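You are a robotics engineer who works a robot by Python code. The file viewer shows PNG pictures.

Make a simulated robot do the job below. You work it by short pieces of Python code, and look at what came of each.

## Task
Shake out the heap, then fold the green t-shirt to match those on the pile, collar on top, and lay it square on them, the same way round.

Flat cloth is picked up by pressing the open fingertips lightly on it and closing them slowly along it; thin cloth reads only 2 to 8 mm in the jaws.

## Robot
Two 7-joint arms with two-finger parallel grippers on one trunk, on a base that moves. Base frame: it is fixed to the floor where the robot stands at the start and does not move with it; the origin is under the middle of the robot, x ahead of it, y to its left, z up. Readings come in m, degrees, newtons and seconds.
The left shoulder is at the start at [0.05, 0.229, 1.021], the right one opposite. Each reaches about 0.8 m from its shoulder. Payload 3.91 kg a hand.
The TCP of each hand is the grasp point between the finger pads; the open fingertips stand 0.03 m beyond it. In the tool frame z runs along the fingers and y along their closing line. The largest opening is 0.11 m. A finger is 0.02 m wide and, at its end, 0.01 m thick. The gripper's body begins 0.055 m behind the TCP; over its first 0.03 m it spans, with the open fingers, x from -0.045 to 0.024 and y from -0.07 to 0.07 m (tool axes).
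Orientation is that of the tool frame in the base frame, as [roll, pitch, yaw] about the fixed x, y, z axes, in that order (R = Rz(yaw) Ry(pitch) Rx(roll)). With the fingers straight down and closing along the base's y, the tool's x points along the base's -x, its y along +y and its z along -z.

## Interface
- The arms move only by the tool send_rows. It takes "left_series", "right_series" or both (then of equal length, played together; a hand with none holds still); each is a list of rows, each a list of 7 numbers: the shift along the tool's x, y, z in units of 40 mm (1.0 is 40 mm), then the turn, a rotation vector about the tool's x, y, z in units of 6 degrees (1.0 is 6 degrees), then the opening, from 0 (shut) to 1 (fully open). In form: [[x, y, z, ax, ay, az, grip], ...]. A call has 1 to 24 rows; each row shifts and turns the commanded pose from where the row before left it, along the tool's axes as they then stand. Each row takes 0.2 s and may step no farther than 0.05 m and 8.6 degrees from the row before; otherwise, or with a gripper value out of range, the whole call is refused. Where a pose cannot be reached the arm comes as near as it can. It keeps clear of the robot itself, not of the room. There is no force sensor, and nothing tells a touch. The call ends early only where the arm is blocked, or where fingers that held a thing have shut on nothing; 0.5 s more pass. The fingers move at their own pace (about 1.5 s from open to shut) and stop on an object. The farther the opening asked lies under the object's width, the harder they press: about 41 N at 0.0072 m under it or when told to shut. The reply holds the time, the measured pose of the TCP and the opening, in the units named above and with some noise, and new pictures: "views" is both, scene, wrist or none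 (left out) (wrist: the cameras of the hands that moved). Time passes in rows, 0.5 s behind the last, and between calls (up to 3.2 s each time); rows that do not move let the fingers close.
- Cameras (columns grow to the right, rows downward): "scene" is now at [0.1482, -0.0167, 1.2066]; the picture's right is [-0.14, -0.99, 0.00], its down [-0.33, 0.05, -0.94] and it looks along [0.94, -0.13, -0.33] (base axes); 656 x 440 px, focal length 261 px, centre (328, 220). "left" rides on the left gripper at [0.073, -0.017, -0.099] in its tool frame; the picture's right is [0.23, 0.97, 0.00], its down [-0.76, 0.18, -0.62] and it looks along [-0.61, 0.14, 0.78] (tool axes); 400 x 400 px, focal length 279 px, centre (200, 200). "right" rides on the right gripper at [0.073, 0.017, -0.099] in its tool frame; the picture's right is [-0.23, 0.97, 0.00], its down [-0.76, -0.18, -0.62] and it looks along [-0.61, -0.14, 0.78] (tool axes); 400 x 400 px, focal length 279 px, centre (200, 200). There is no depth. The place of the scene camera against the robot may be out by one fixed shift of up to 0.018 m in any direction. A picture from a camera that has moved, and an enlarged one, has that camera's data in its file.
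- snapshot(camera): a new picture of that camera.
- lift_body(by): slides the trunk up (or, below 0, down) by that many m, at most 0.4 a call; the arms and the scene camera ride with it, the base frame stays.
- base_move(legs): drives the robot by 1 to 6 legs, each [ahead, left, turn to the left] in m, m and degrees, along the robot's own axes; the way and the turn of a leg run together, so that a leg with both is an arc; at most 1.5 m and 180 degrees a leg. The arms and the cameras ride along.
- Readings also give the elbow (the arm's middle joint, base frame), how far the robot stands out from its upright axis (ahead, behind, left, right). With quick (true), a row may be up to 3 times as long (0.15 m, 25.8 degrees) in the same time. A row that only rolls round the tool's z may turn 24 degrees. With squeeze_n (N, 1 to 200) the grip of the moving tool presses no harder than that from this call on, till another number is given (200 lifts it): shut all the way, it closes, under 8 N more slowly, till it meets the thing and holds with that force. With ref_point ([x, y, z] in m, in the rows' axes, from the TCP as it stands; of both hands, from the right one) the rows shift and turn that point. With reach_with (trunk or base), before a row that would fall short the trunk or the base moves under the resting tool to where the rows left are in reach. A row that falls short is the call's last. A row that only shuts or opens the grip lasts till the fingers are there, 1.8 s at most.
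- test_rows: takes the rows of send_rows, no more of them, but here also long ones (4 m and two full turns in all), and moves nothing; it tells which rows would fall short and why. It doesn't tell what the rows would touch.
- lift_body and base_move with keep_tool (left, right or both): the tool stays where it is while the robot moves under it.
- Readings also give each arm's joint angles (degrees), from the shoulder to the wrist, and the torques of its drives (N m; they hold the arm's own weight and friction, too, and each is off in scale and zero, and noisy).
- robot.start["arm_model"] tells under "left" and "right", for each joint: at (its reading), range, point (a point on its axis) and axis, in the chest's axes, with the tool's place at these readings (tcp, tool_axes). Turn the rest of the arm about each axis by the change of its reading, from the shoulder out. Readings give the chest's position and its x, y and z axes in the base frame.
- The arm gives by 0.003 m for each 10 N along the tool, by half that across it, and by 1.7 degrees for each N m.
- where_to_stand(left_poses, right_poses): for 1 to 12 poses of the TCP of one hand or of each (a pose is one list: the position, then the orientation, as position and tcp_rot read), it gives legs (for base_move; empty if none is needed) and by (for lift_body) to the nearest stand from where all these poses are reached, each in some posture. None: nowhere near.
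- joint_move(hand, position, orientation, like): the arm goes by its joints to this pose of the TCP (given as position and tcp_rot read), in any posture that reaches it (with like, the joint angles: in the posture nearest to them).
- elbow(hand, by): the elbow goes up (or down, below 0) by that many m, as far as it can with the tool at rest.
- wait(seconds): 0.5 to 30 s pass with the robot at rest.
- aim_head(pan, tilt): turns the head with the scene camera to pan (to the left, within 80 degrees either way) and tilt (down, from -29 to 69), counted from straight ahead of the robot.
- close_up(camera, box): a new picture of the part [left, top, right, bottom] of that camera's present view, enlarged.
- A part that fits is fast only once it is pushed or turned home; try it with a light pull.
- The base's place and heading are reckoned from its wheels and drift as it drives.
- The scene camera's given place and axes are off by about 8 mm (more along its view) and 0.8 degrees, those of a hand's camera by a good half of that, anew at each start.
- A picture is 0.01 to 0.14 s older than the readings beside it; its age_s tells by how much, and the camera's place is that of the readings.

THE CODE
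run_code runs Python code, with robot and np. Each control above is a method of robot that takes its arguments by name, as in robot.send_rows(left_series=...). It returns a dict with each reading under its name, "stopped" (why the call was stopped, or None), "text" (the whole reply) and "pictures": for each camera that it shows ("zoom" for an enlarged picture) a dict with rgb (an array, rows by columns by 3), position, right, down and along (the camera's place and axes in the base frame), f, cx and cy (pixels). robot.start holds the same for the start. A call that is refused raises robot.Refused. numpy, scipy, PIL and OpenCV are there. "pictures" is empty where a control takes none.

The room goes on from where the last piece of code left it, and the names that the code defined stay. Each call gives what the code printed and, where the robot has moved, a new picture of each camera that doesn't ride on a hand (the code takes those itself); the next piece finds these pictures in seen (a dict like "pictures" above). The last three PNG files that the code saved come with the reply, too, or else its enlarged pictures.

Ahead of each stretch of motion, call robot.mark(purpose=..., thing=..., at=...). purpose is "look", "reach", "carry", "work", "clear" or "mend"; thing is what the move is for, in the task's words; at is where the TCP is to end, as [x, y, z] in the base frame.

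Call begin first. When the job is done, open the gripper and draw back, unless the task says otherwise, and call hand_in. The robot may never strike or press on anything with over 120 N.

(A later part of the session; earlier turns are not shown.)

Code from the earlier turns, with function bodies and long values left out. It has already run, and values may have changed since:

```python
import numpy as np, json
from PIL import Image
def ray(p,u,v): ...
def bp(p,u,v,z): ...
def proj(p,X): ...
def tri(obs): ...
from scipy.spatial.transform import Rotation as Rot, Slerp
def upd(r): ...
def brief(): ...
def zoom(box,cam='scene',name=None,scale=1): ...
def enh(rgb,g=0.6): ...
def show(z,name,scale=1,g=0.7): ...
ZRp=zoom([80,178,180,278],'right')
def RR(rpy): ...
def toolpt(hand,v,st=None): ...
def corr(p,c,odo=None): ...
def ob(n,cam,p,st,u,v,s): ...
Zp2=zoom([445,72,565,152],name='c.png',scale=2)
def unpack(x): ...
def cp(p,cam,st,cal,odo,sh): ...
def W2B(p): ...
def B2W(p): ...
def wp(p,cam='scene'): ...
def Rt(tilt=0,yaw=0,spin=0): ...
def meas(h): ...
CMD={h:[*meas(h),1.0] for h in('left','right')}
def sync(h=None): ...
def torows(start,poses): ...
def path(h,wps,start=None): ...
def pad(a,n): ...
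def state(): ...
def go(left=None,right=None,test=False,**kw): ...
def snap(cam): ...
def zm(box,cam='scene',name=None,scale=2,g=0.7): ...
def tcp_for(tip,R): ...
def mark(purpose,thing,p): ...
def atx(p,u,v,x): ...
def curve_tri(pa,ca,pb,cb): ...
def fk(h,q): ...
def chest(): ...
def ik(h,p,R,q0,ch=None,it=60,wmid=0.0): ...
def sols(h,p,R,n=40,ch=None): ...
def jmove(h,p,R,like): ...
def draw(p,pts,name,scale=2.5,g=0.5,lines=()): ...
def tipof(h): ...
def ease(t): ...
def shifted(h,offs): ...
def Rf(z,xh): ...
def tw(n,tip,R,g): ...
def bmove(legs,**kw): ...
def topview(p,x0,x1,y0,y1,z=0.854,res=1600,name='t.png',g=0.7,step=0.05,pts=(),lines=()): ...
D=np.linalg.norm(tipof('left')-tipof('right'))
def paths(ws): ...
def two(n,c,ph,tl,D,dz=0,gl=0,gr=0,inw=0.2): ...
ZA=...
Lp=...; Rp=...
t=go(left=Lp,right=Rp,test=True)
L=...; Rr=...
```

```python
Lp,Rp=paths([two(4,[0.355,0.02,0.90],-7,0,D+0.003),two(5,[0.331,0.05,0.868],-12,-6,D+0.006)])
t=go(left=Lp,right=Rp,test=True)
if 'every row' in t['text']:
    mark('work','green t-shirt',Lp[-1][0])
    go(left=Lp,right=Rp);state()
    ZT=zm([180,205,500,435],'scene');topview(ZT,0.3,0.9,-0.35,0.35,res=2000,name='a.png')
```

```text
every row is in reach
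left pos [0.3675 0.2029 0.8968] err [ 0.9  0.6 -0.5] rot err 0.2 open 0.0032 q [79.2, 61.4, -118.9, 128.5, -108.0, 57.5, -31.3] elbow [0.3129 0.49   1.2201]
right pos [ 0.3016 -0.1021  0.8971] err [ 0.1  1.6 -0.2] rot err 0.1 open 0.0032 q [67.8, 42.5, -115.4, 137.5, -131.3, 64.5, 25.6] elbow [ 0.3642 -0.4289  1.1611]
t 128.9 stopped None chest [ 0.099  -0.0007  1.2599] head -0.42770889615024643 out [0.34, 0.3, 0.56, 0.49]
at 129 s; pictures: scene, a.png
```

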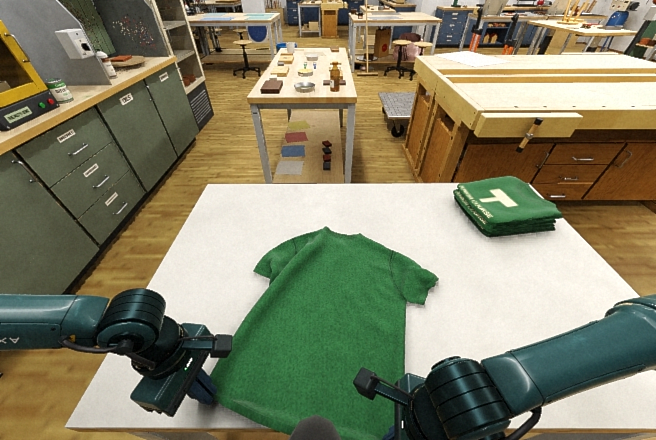

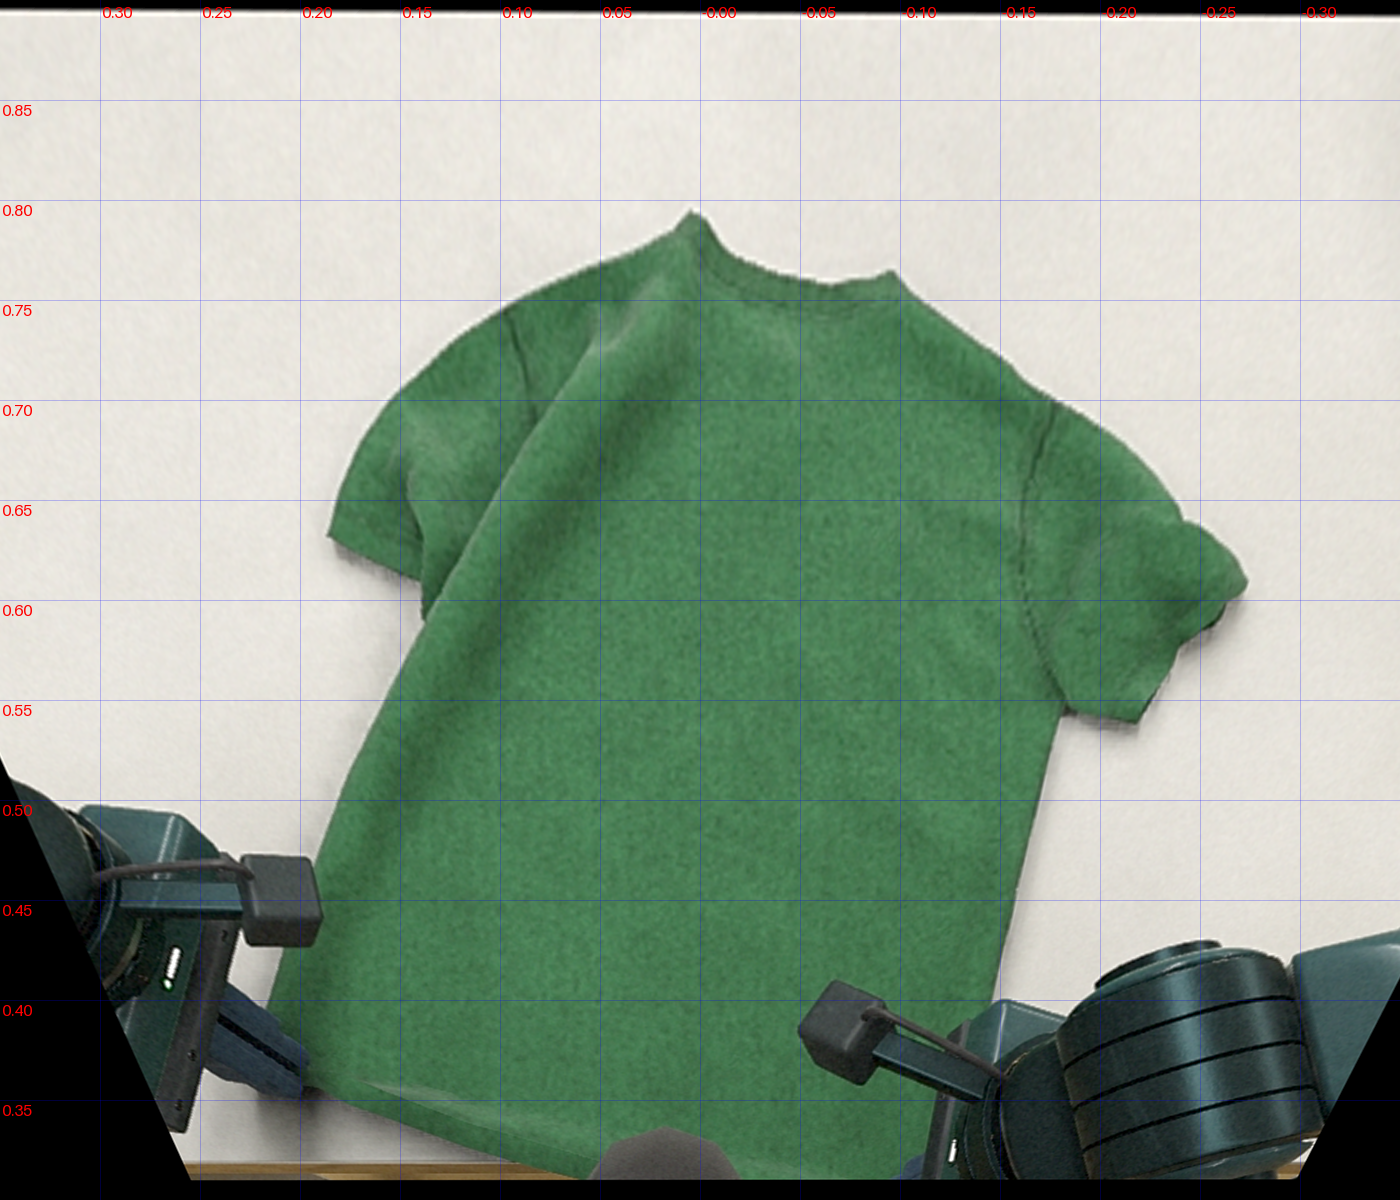

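```python
Lp,Rp=paths([two(5,[0.308,0.0,0.872],-3,-6,D+0.006),two(5,[0.301,-0.035,0.862],2,-6,D+0.006)])
t=go(left=Lp,right=Rp,test=True)
if 'every row' in t['text']:
    mark('work','green t-shirt',Lp[-1][0])
    go(left=Lp,right=Rp);state()
    ZT=zm([180,205,500,435],'scene');topview(ZT,0.3,0.9,-0.35,0.35,res=2000,name='a.png')
```

```text
every row is in reach
left pos [0.2996 0.1215 0.8912] err [ 1.   0.1 -0.1] rot err 0.2 open 0.0032 q [67.6, 47.9, -116.6, 137.8, -129.9, 62.8, 11.6] elbow [0.3542 0.4431 1.1667]
right pos [ 0.3099 -0.1905  0.8914] err [0.4 0.7 0.1] rot err 0.1 open 0.0032 q [76.6, 60.9, -124.7, 137.2, -123.1, 55.5, -8.4] elbow [ 0.3016 -0.4945  1.2109]
t 131.5 stopped None chest [ 0.0989 -0.0008  1.2599] head -0.42770889615024643 out [0.32, 0.3, 0.52, 0.56]
at 132 s; pictures: scene, a.png
```

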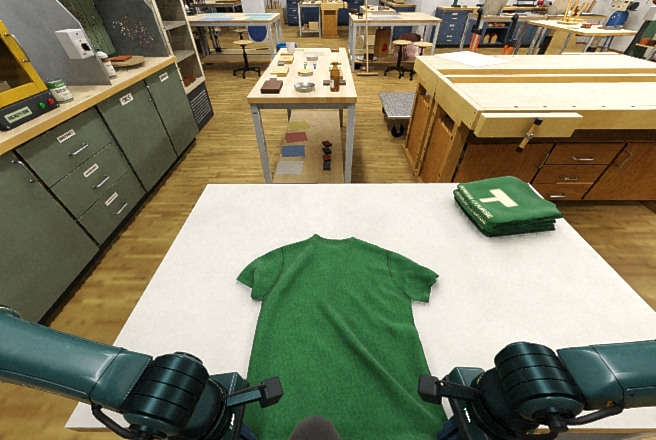

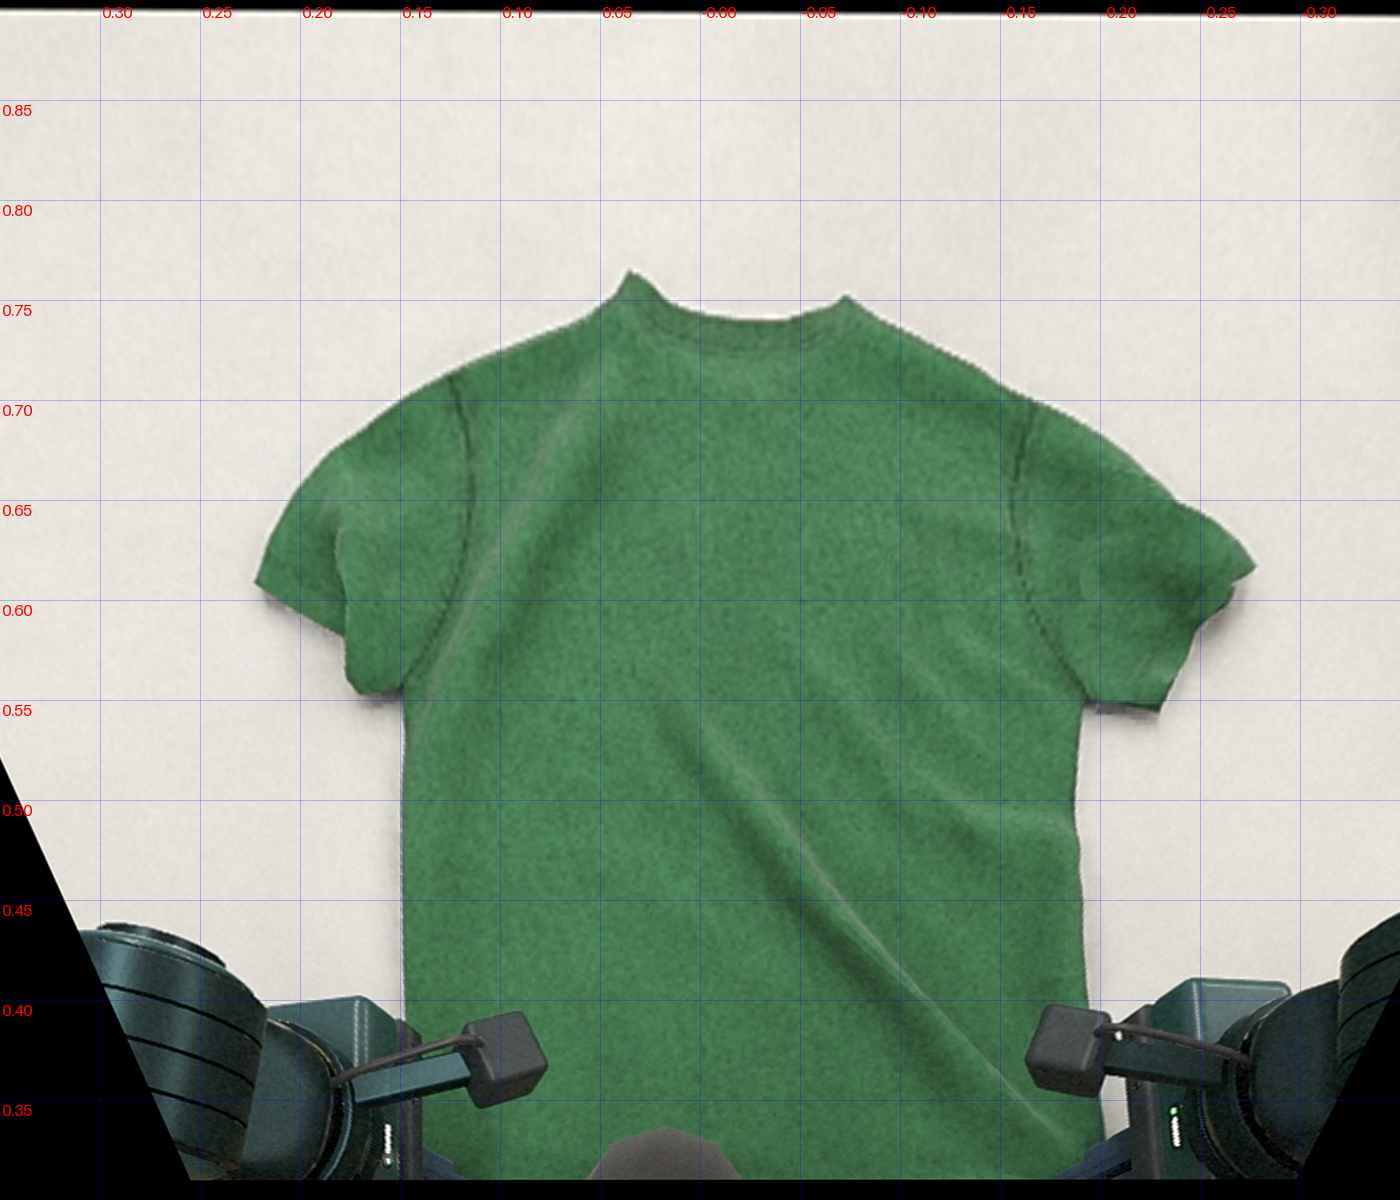

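```python
Lp,Rp=paths([two(3,[0.302,-0.021,0.862],-1.5,-6,D+0.006),two(3,[0.302,-0.021,0.864],-1.5,-6,D+0.006,0,0.35,0.35),two(5,[0.33,-0.021,0.95],-1.5,-3,D+0.04,0,0.4,0.4)])
Lp+=path('left',[tw(7,[0.46,0.27,1.0],Rt(15,-30),0.4)],Lp[-1]);Rp+=path('right',[tw(7,[0.58,-0.30,0.99],Rt(20,20),0.4)],Rp[-1])
t=go(left=Lp,right=Rp,test=True)
if 'every row' in t['text']:
    mark('clear','green t-shirt',Lp[-1][0])
    go(left=Lp,right=Rp)
    mark('reach','green t-shirt right side',[0.53,-0.36,1.0])
    bmove([[-0.05,-0.06,0]]);state()
    ZT=zm([150,195,480,420],'scene');topview(ZT,0.24,0.82,-0.35,0.35,res=2000,name='a.png')
```

```text
left hand would fall short: row 11, 12 (row 11: joint 4 at its end (1 is at the shoulder); short by 0.017 m and 1.0 degrees; another posture of the arm reaches the last pose; with reach_with the robot looks for a place from which the rows are in reach)
right hand would fall short: row 10, 11, 12 (row 10: joint 4 at its end (1 is at the shoulder); short by 0.017 m and 1.0 degrees; another posture of the arm reaches the last pose; with reach_with the robot looks for a place from which the rows are in reach)
at 132 s; pictures: scene
```

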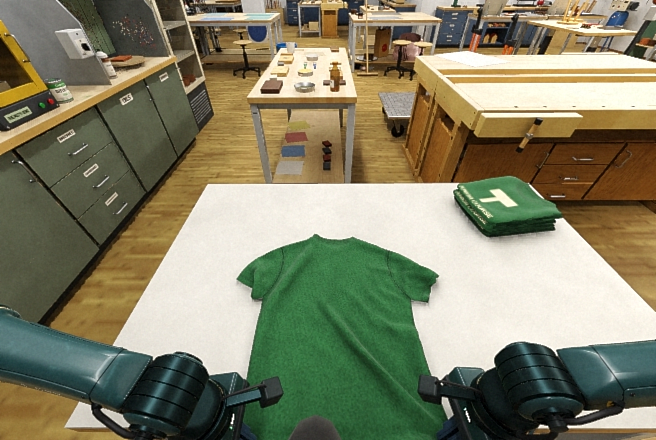

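```python
Lp,Rp=paths([two(3,[0.302,-0.021,0.862],-1.5,-6,D+0.006),two(3,[0.302,-0.021,0.864],-1.5,-6,D+0.006,0,0.35,0.35),two(3,[0.322,-0.021,0.90],-1.5,-8,D+0.02,0,0.4,0.4)])
Lp+=path('left',[tw(8,[0.48,0.24,1.0],Rt(10,-40),0.4)],Lp[-1]);Rp+=path('right',[tw(8,[0.60,-0.27,0.98],Rt(20,25),0.4)],Rp[-1])
t=go(left=Lp,right=Rp,test=True)
if 'every row' in t['text']:
    mark('clear','green t-shirt',Lp[-1][0])
    go(left=Lp,right=Rp)
    mark('reach','green t-shirt right side',[0.55,-0.33,1.0])
    bmove([[-0.05,-0.06,0]]);state()
    ZT=zm([150,195,480,420],'scene');topview(ZT,0.24,0.82,-0.35,0.35,res=2000,name='a.png')
```

```text
every row is in reach
left pos [0.4247 0.1835 1.0304] err [0. 0. 0.] rot err 0.0 open 0.0436 q [92.3, 69.3, -101.7, 127.5, -98.6, 72.5, 19.7] elbow [0.23   0.4485 1.261 ]
right pos [ 0.5393 -0.3347  1.008 ] err [0. 0. 0.] rot err 0.0 open 0.044 q [92.2, 60.8, -106.2, 106.1, -100.9, 57.4, 23.3] elbow [ 0.2612 -0.5535  1.2609]
t 138.5 stopped None chest [ 0.0472 -0.062   1.2601] head -0.3277088961502468 out [0.55, 0.3, 0.58, 0.56]
at 139 s; pictures: scene, a.png
```

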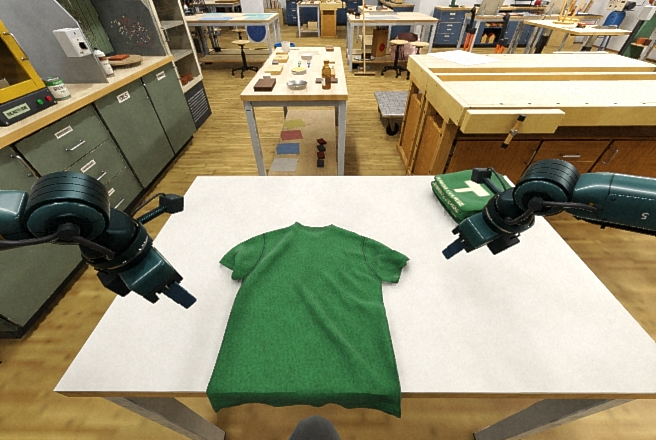

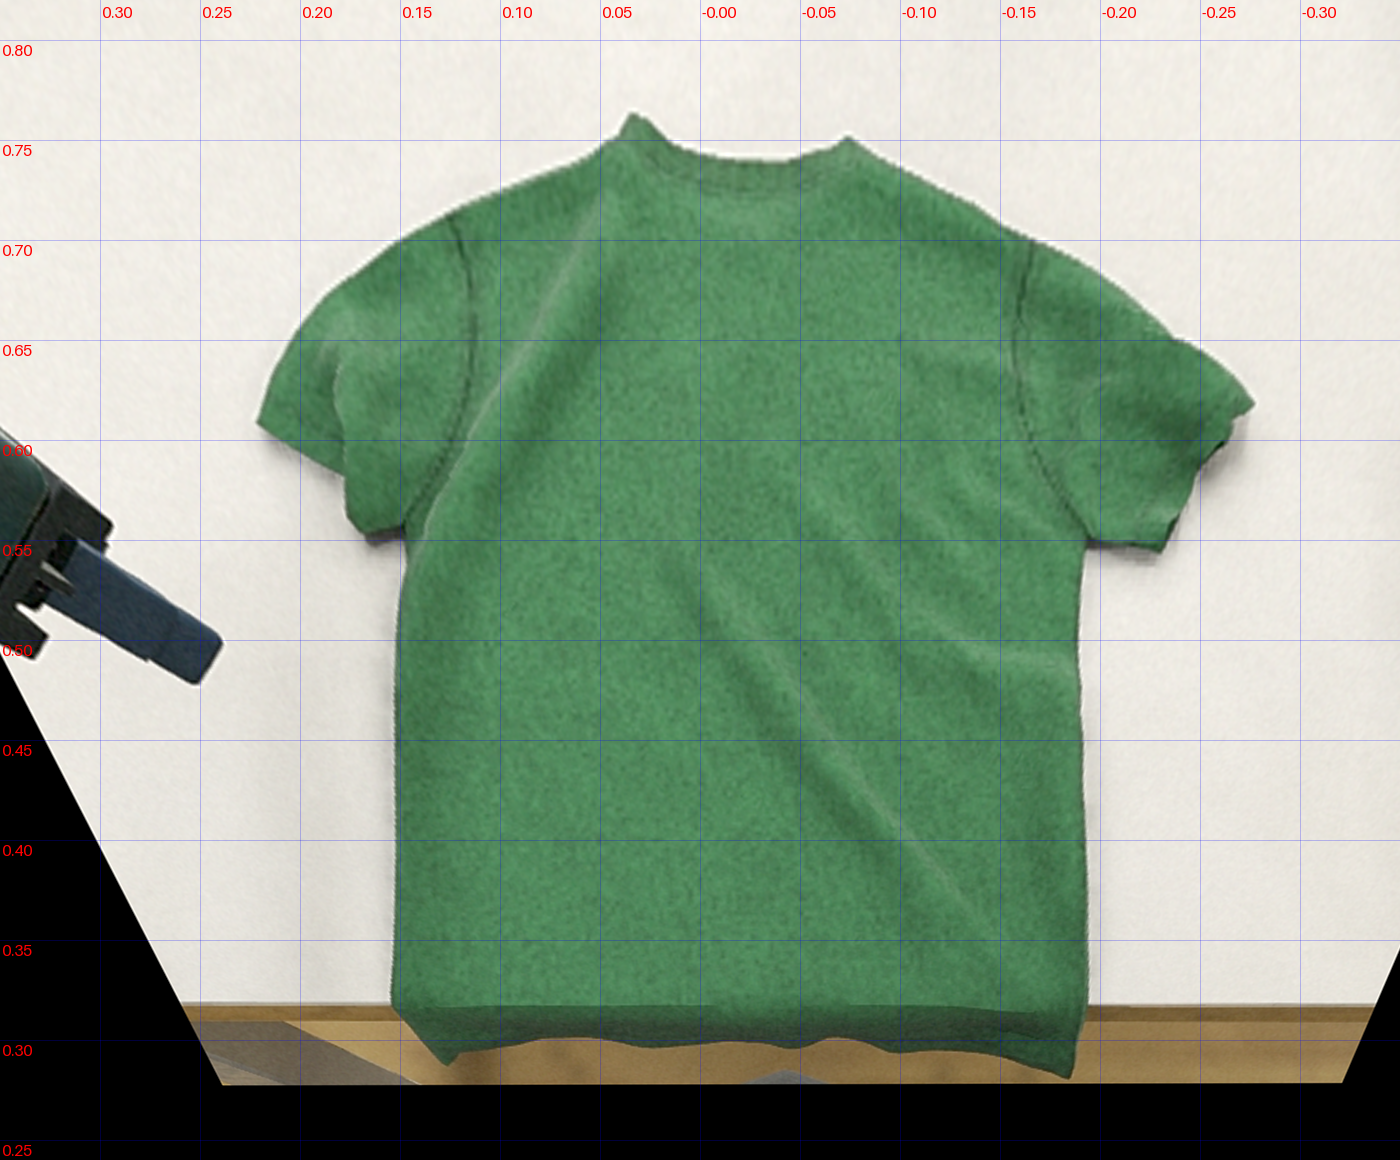

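```python
topview(wp(ZRp,'right'),0.72,1.02,-0.72,-0.38,z=0.903,res=3000,name='a.png',g=0.9,step=0.02)
topview(wp(Zp2),0.72,1.02,-0.72,-0.38,z=0.903,res=3000,name='b.png',g=0.9,step=0.02)
```

```text
at 139 s; pictures: a.png, b.png
```

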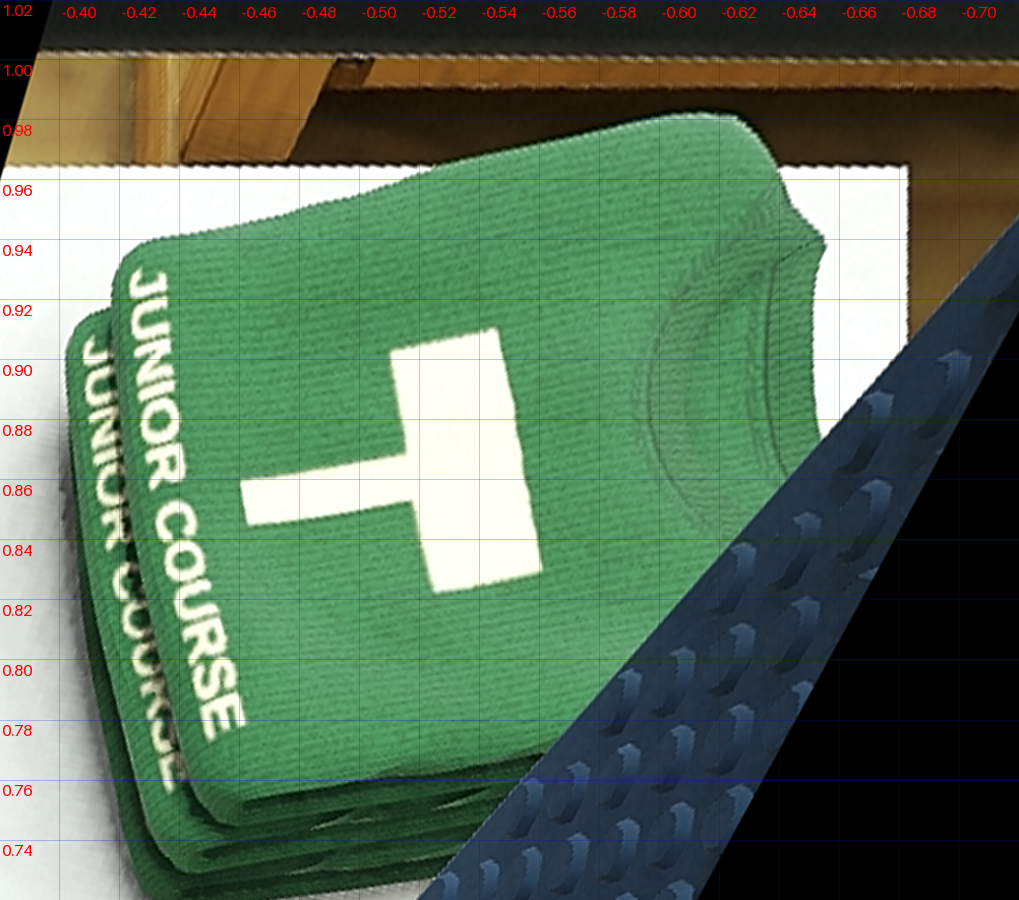

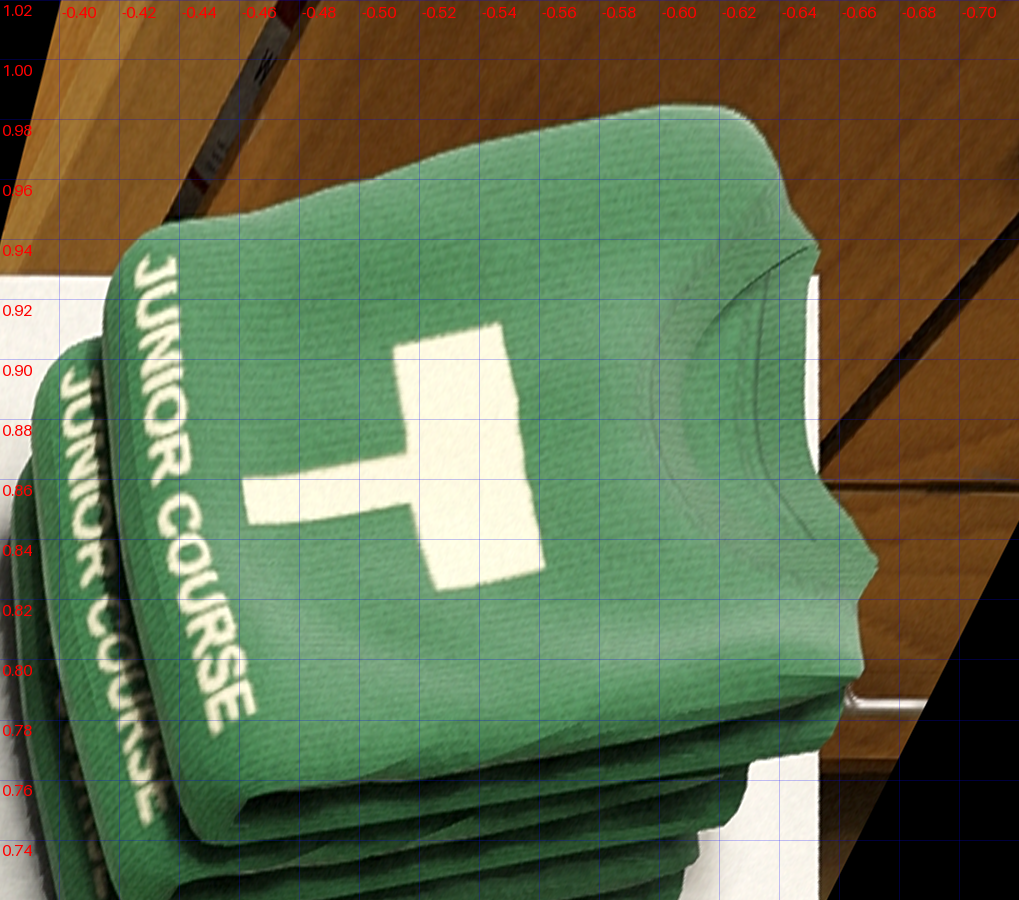

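```python
Ra=Rt(35,-8);Rb=Rt(35,8)
a0=tcp_for([0.690,0.105,0.8505],Ra);b0=tcp_for([0.683,-0.145,0.852],Rb)
Lp=path('left',[(9,a0+[-0.01,0,0.035],Ra,0.3),(3,a0,Ra,0.3),(1,None,None,None)]);Rp=path('right',[(9,b0+[-0.01,0,0.035],Rb,0.3),(3,b0,Rb,0.3),(1,None,None,None)])
t=go(left=Lp+[(a0+[0.022,0.004,0],Ra,0.3)],right=Rp+[(b0+[0.022,-0.002,0],Rb,0.3)],test=True)
if 'every row' in t['text']:
    mark('reach','green t-shirt shoulders',a0)
    go(left=Lp,right=Rp);ea=meas('left')[0]-a0;eb=meas('right')[0]-b0;print(ea,eb)
    if ea[2]>0.0008 and eb[2]>0.0008:
        a1=a0+[0.022,0.004,max(0,ea[2]-0.002)];b1=b0+[0.022,-0.002,max(0,eb[2]-0.002)]
        mark('work','green t-shirt',a1)
        go(left=path('left',[(4,a1,Ra,0.3),(1,None,None,None)]),right=path('right',[(4,b1,Rb,0.3),(1,None,None,None)]))
    state()
    ZT=zm([150,195,480,420],'scene');topview(ZT,0.24,0.82,-0.35,0.35,res=2000,name='a.png')
```

```text
every row is in reach
[-0.0003 -0.0003  0.0021] [0.     0.0007 0.0049]
left pos [0.7031 0.109  0.883 ] err [ 0.1 -1.3  2.1] rot err 0.6 open 0.0308 q [70.7, 25.8, -99.8, 61.4, -125.9, 38.0, 49.5] elbow [0.3701 0.2816 1.162 ]
right pos [ 0.6959 -0.1476  0.8873] err [-0.2  0.6  2.1] rot err 0.3 open 0.0332 q [73.4, 13.6, -105.0, 57.6, -127.0, 41.5, 58.9] elbow [ 0.386  -0.3477  1.167 ]
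t 143.2 stopped None chest [ 0.0462 -0.0619  1.2598] head -0.3277088961502468 out [0.68, 0.3, 0.42, 0.35]
at 143 s; pictures: scene, a.png
```

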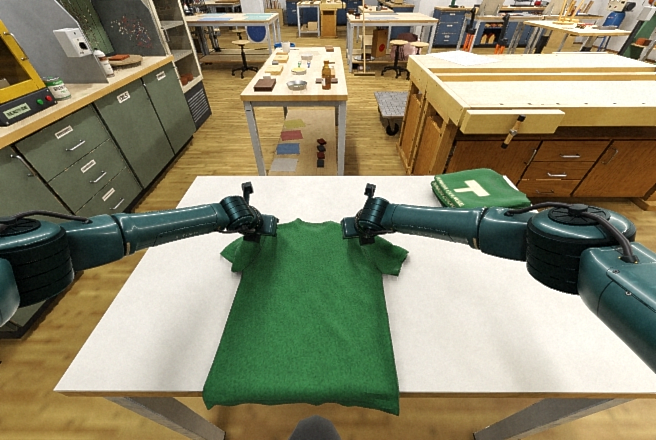

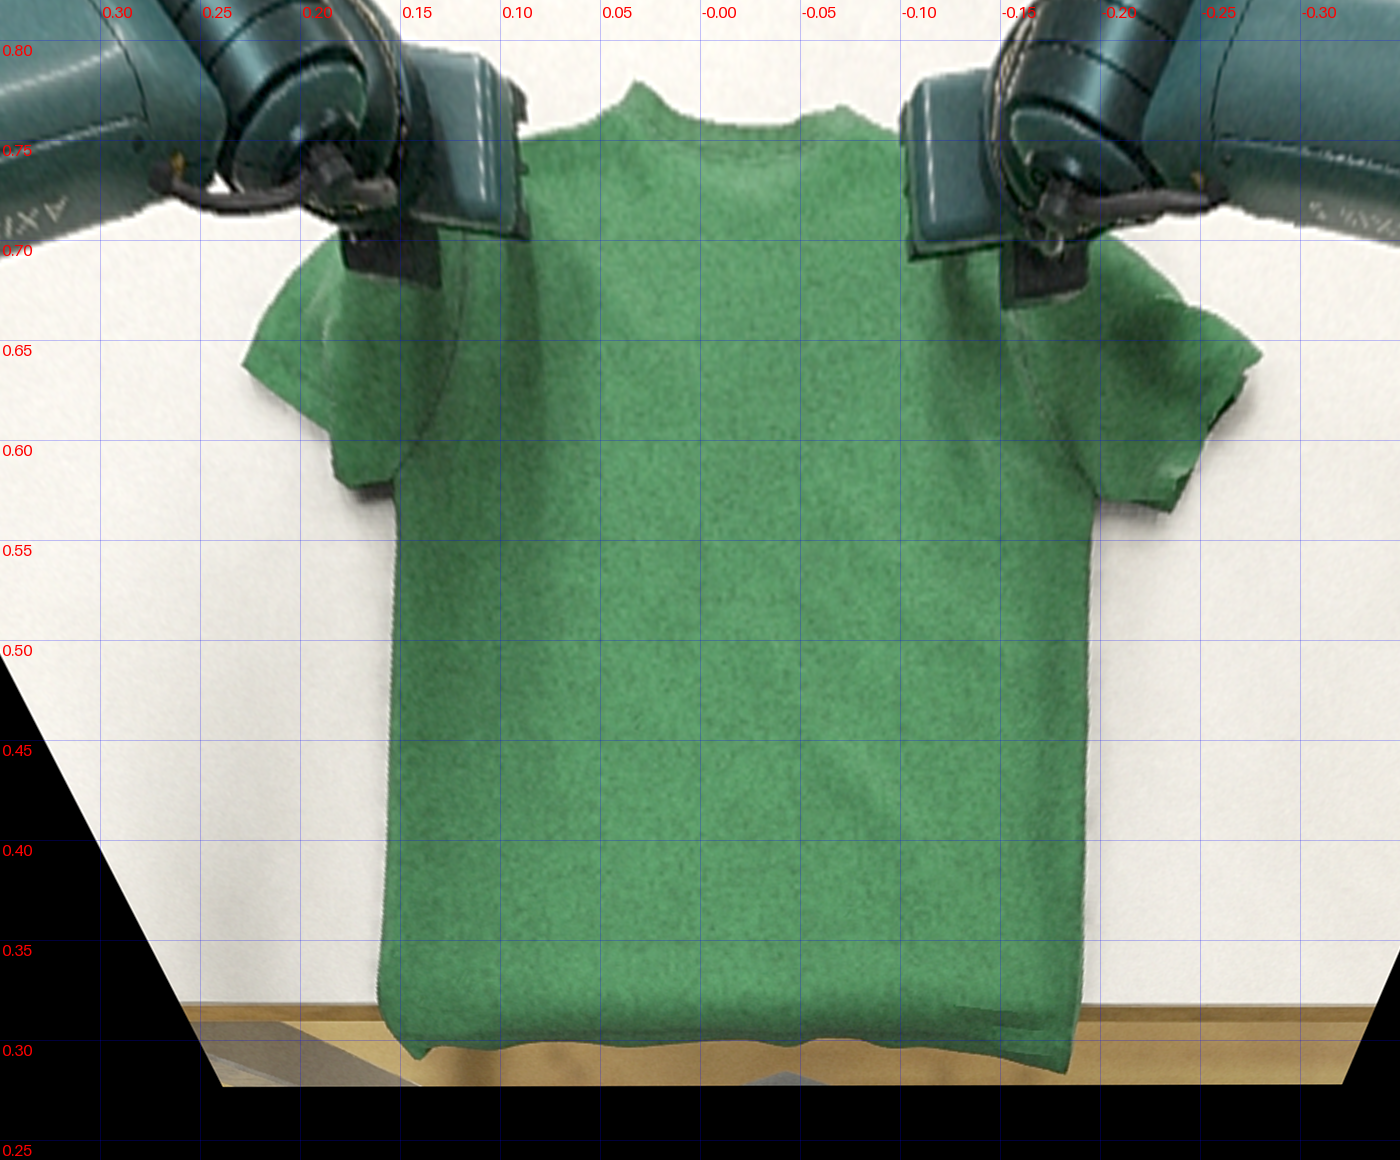

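```python
a2=a1+[0.031,0,0];b2=b1+[0.031,0,0]
mark('work','green t-shirt',a2)
go(left=path('left',[(4,a2,Ra,0.3),(1,None,None,None)]),right=path('right',[(4,b2,Rb,0.3),(1,None,None,None)]));state()
ZT=zm([150,195,480,420],'scene');topview(ZT,0.24,0.84,-0.35,0.35,res=2000,name='a.png',step=0.02)
```

```text
left pos [0.7343 0.1103 0.883 ] err [ 0.2 -0.   2.1] rot err 0.4 open 0.0324 q [70.4, 19.7, -98.0, 47.8, -116.4, 35.8, 37.0] elbow [0.3797 0.2505 1.1572]
right pos [ 0.7264 -0.1479  0.8874] err [-0.7  0.4  2.2] rot err 0.3 open 0.0332 q [72.1, 7.8, -102.8, 43.7, -119.0, 38.6, 47.2] elbow [ 0.3882 -0.3167  1.1609]
t 145.3 stopped None chest [ 0.0463 -0.0617  1.2598] head -0.3277088961502468 out [0.71, 0.3, 0.38, 0.32]
at 145 s; pictures: scene, a.png
```

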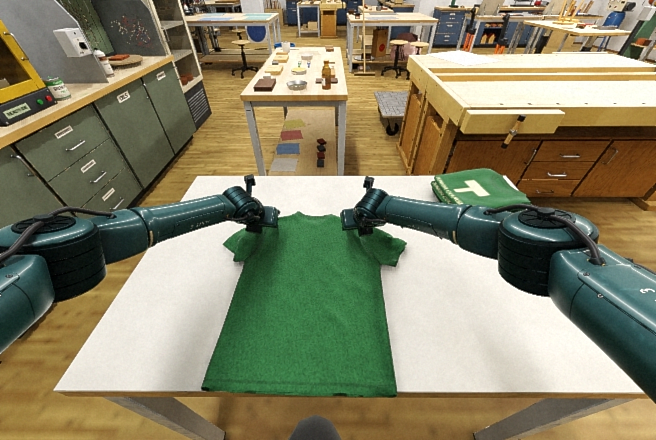

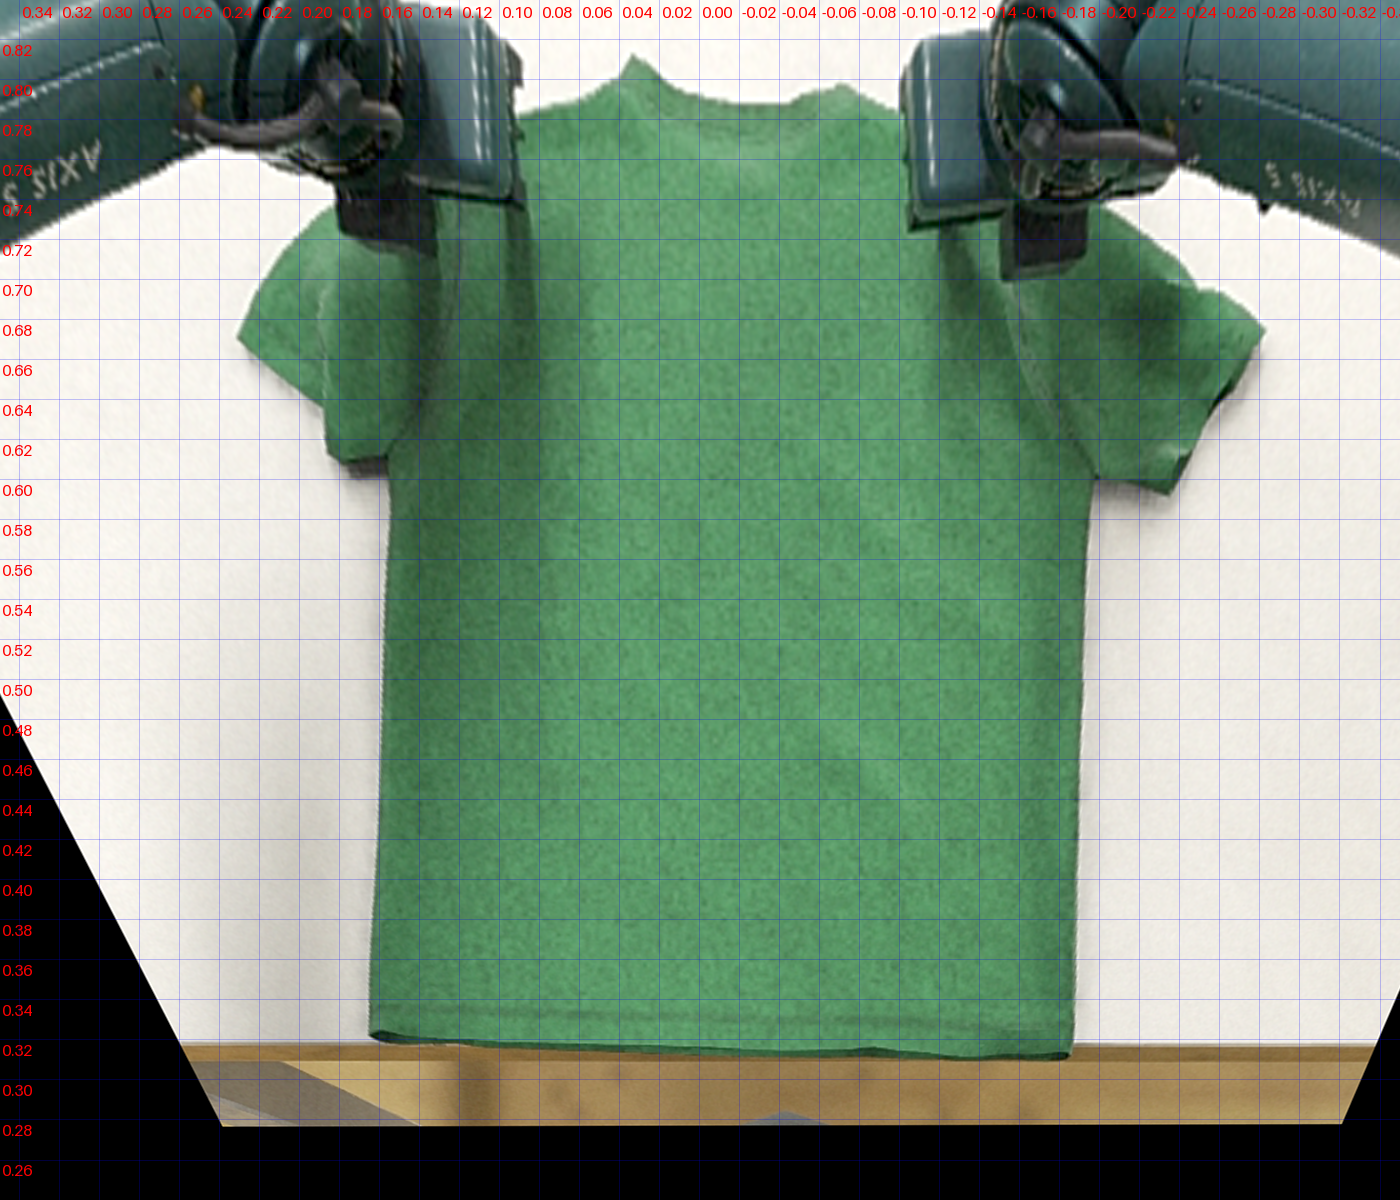

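```python
ph=np.radians(-1.8);S0=np.array([0.3165,-0.0105,0]);AX=np.array([np.cos(ph),np.sin(ph),0]);LT=np.array([-np.sin(ph),np.cos(ph),0])
def Sx(a,l,z): return S0+a*AX+l*LT+[0,0,z]
def Rs(tilt,roll,yaw=0):
    "roll>0: fingers lean toward +y"
    return Rot.from_euler('z',np.degrees(ph)+yaw,degrees=True).as_matrix()@Rot.from_euler('x',roll,degrees=True).as_matrix()@Rt(tilt)
print(Rs(0,20)[:,2])
Ra=Rs(5,5);Rb=Rs(25,5)
ga=tcp_for(Sx(0.022,-0.1705,0.8505),Ra);gb=tcp_for(Sx(0.383,-0.222,0.853),Rb)
up=np.array([0,0,0.03])
Lp=path('left',[(2,CMD['left'][0]+[-0.005,0,0.04],None,0.3),(7,[0.45,0.0,0.98],Rs(15,-5,-15),0.35),(7,ga+up,Ra,0.355)])
Rp=path('right',[(2,CMD['right'][0]+[-0.005,0,0.04],None,0.3),(8,gb+up,Rb,0.40)])
fa=tcp_for(Sx(0.022,-0.053,0.862),Rs(5,-25));fb=tcp_for(Sx(0.383,-0.004,0.866),Rs(40,-12))
t=go(left=Lp+path('left',[(2,ga,Ra,0),(6,fa,Rs(5,-25),0)],Lp[-1]),right=pad(Rp,16)+path('right',[(2,gb,Rb,0),(6,fb,Rs(40,-12),0)],Rp[-1]),test=True)
if 'every row' in t['text']:
    mark('reach','green t-shirt right side',gb)
    go(left=Lp,right=Rp);state()
    Rr=snap('right');L=snap('left')
    draw(L,[Sx(0.022,-0.151,0.854),Sx(0.022,-0.19,0.851),Sx(0,-0.176,0.854)],'a.png',2.5,0.7)
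    draw(Rr,[Sx(0.383,-0.2,0.856),Sx(0.383,-0.244,0.852)],'b.png',2.5,0.8)
```

```text
[ 0.0107  0.3419 -0.9397]
every row is in reach
left pos [ 0.3402 -0.1841  0.9105] err [-0.2  0.5 -0.6] rot err 0.2 open 0.0384 q [69.5, -10.0, -102.8, 90.4, -114.3, 87.4, 102.9] elbow [0.3798 0.0913 1.1492]
right pos [ 0.6894 -0.2468  0.9145] err [0.8 0.2 0.2] rot err 0.2 open 0.0444 q [75.9, 26.5, -99.0, 62.3, -109.9, 48.9, 47.8] elbow [ 0.3708 -0.4143  1.187 ]
t 149.6 stopped None chest [ 0.0473 -0.0617  1.2596] head -0.3277088961502468 out [0.68, 0.3, 0.3, 0.42]
at 150 s; pictures: scene, a.png, b.png
```

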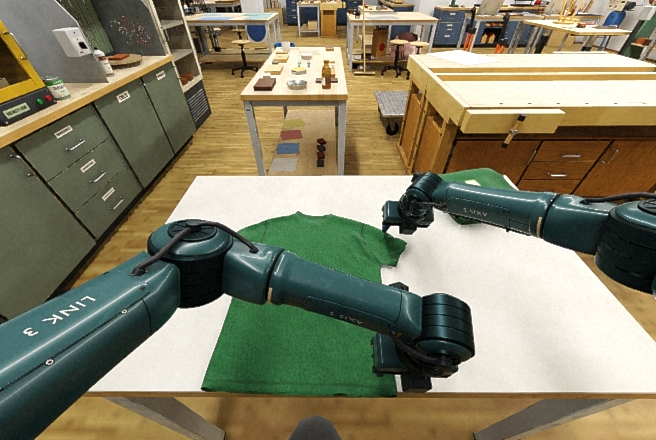

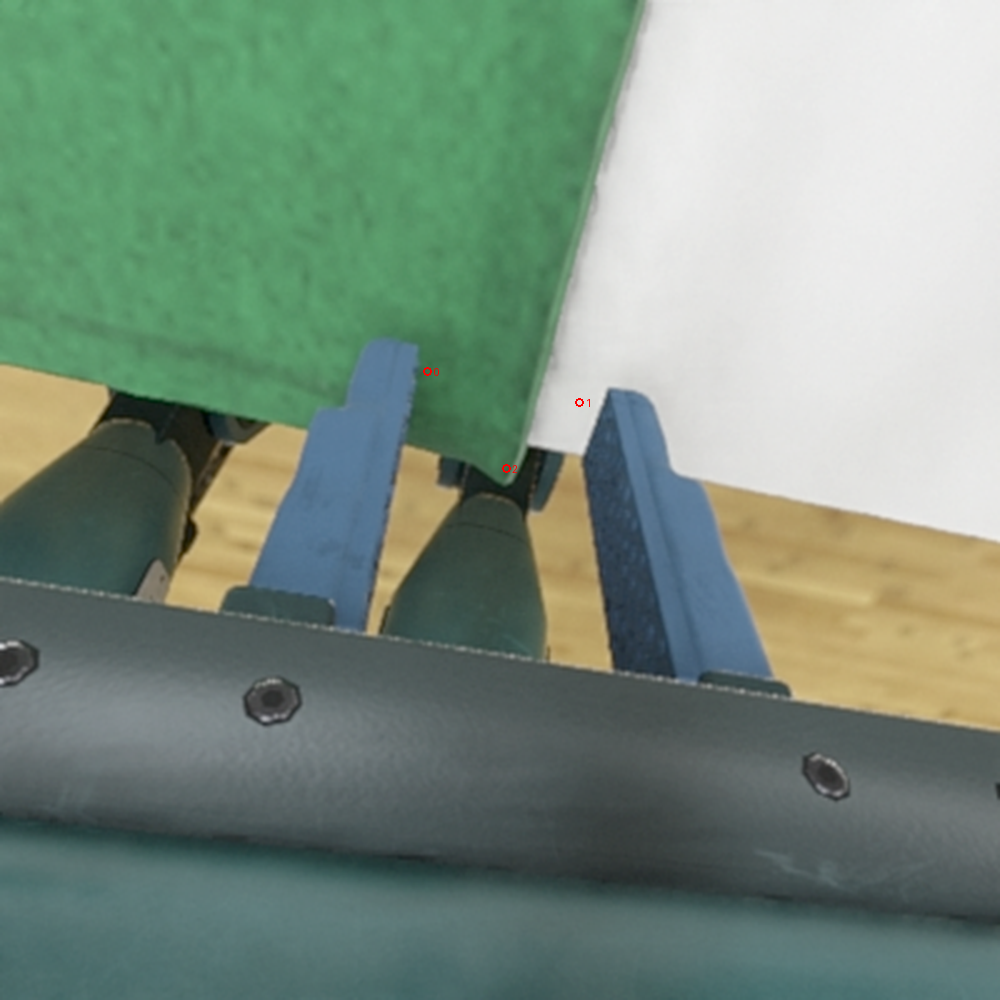

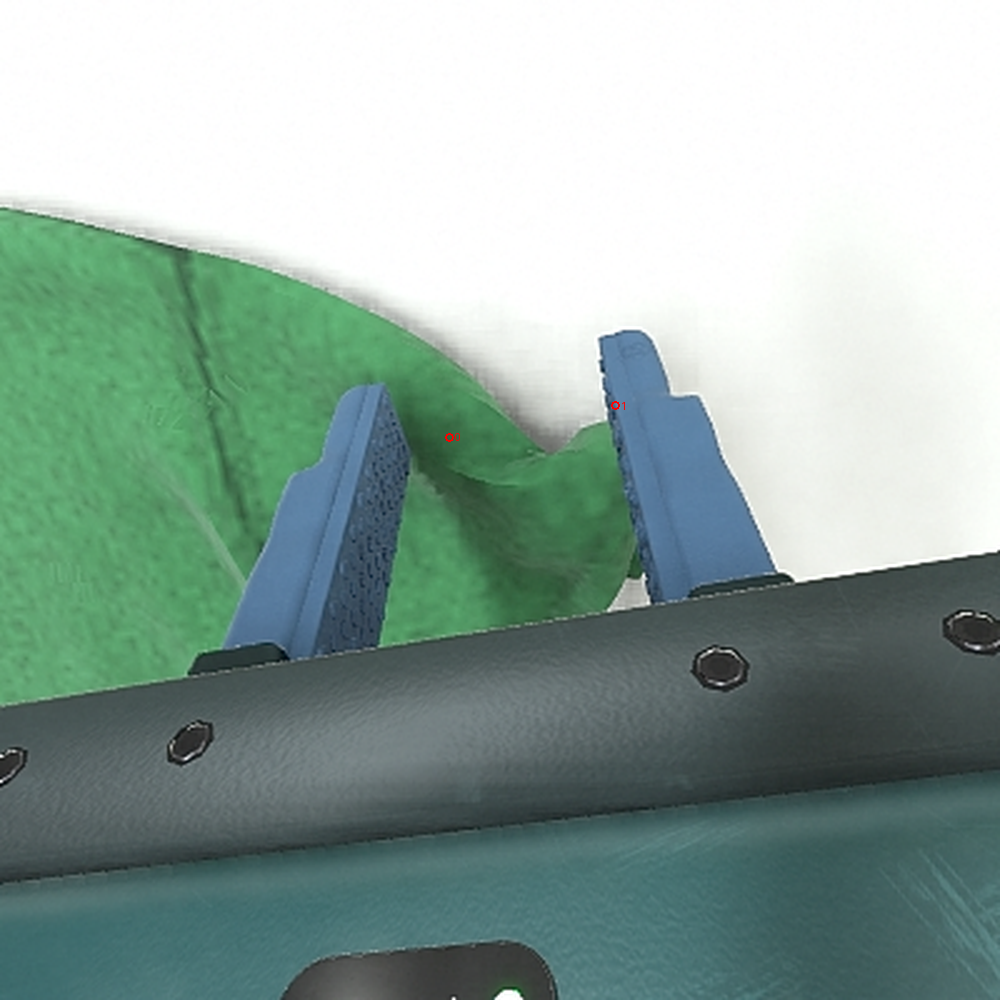

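```python
ga=tcp_for(Sx(0.022,-0.1725,0.8505),Ra);gb=tcp_for(Sx(0.375,-0.212,0.853),Rb)
mark('reach','green t-shirt right side',gb)
go(left=path('left',[(3,ga,Ra,0.355),(1,None,None,None)]),right=path('right',[(3,gb,Rb,0.40),(1,None,None,None)]))
ea=meas('left')[0]-ga;eb=meas('right')[0]-gb;print(ea,eb)
def lin(h,p,R,g,n):
    p0,R0,g0=CMD[h];sl=Slerp([0,1],Rot.from_matrix([R0,R]))
    return [(p0+(p-p0)*k/n,sl(k/n).as_matrix(),g0+(g-g0)*k/n) for k in range(1,n+1)]
ga2=ga+0.016*LT+[0,0,min(0,ea[2]-0.002)];gb2=gb+0.018*LT+[0,0,min(0,eb[2]-0.002)]
go(left=pad(lin('left',ga2,Ra,0,5),8),right=lin('right',gb2,Rb,0,5));state()
Rr=snap('right');L=snap('left')
Image.fromarray(np.hstack([enh(L['rgb'],.7),enh(Rr['rgb'],.8)])).resize((1600,800),Image.LANCZOS).save('c.png')
```

```text
[-0.0001  0.0005  0.0032] [0.0017 0.0034 0.005 ]
left pos [ 0.3405 -0.1722  0.8837] err [-0.4 -1.7  2.6] rot err 0.3 open 0.0024 q [67.3, -8.3, -105.5, 89.8, -116.6, 84.6, 102.2] elbow [0.3767 0.1009 1.1381]
right pos [ 0.6828 -0.2193  0.8882] err [ 1.3 -0.5  3.9] rot err 0.4 open 0.0052 q [73.9, 22.1, -101.4, 59.9, -112.9, 46.7, 52.6] elbow [ 0.3761 -0.3919  1.1749]
t 152.7 stopped None chest [ 0.0462 -0.0619  1.2601] head -0.3277088961502468 out [0.68, 0.3, 0.3, 0.4]
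at 153 s; pictures: scene, c.png
```

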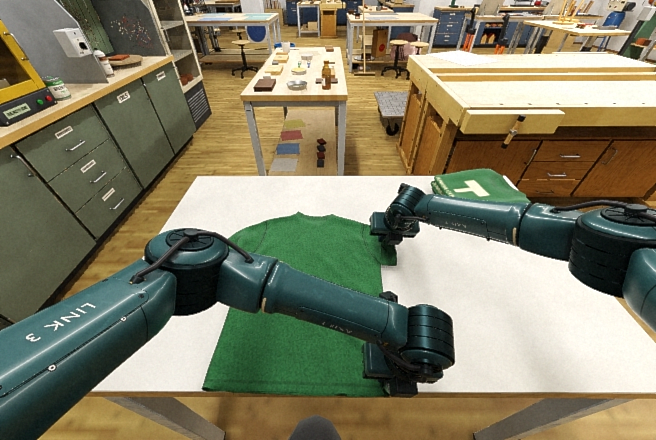

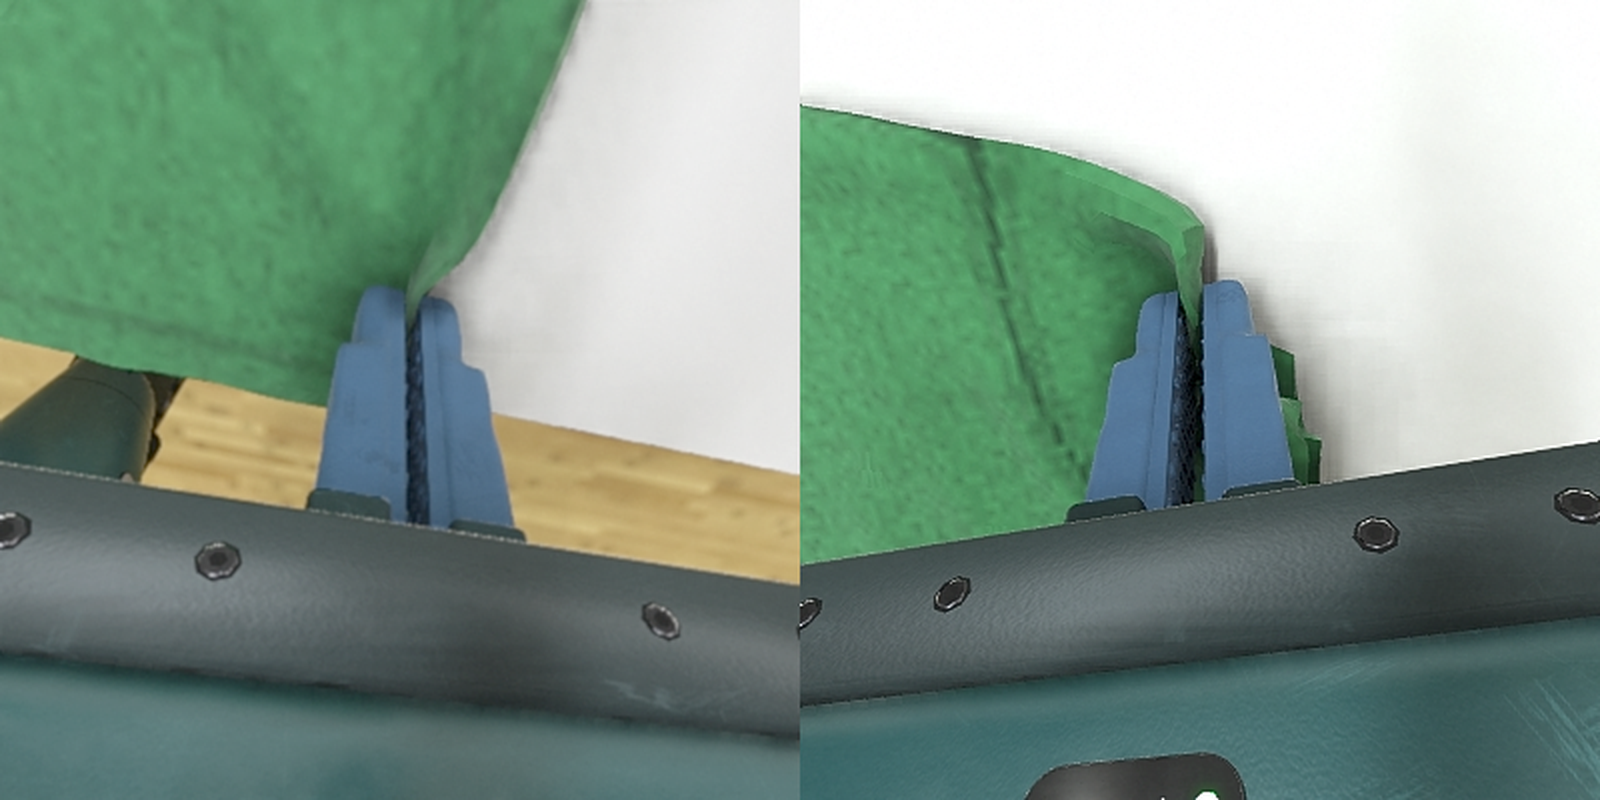

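```python
def lowtip(h):
    p,R=CMD[h][0],CMD[h][1];sx=-0.01*np.sign(R[2,0]) if abs(R[2,0])>0.05 else 0
    return p+0.03*R[:,2]+sx*R[:,0]
def arc(h,end,R1,height,n,g=0):
    p0=tipof(h);p1=tcp_for(end,R1)+0.03*R1[:,2];sl=Slerp([0,1],Rot.from_matrix([CMD[h][1],R1]));out=[]
    for k in range(1,n+1):
        s_=0.5*k/n+0.5*ease(k/n);u=0.6*(1-np.cos(np.pi*s_))/2+0.4*s_;R=sl(s_).as_matrix()
        p=p0+(p1-p0)*u+[0,0,height*np.sin(np.pi*s_)];out.append((p-0.03*R[:,2],R,g))
    return out
Lp=arc('left',Sx(0.022,-0.058,0.864),Rs(5,-25),0.03,14);Rp=arc('right',Sx(0.375,-0.018,0.869),Rs(38,-12),0.06,14)
t=go(left=Lp,right=Rp,test=True)
if 'every row' in t['text']:
    mark('work','green t-shirt right side',Rp[-1][0])
    go(left=Lp,right=Rp);state()
    ZT=zm([150,195,480,420],'scene');topview(ZT,0.28,0.84,-0.25,0.3,z=0.857,res=2000,name='a.png',step=0.05,lines=[[Sx(0,s_*0.095,0),Sx(0.5,s_*0.095,0)] for s_ in(-1,1)])
    Rr=snap('right');L=snap('left')
    draw(L,[],'b.png',2,0.7,lines=[[Sx(0,-0.095,0.857),Sx(0.2,-0.095,0.857)]]);draw(Rr,[],'c.png',2,0.8,lines=[[Sx(0.3,-0.095,0.857),Sx(0.47,-0.095,0.857)]])
```

```text
every row is in reach
left pos [ 0.3445 -0.0561  0.8907] err [ 0.1  0.3 -1.2] rot err 0.3 open 0.0024 q [63.3, 32.6, -104.6, 120.8, -133.2, 54.3, 98.1] elbow [0.3404 0.3158 1.134 ]
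right pos [ 0.6815 -0.0336  0.8988] err [1.1 0.1 0.7] rot err 0.1 open 0.0048 q [71.6, -13.8, -109.0, 34.9, -132.5, 58.5, 69.4] elbow [ 0.3756 -0.2017  1.161 ]
t 156.0 stopped None chest [ 0.0472 -0.062   1.2608] head -0.3277088961502468 out [0.66, 0.3, 0.44, 0.3]
at 156 s; pictures: scene, a.png, b.png, c.png
```

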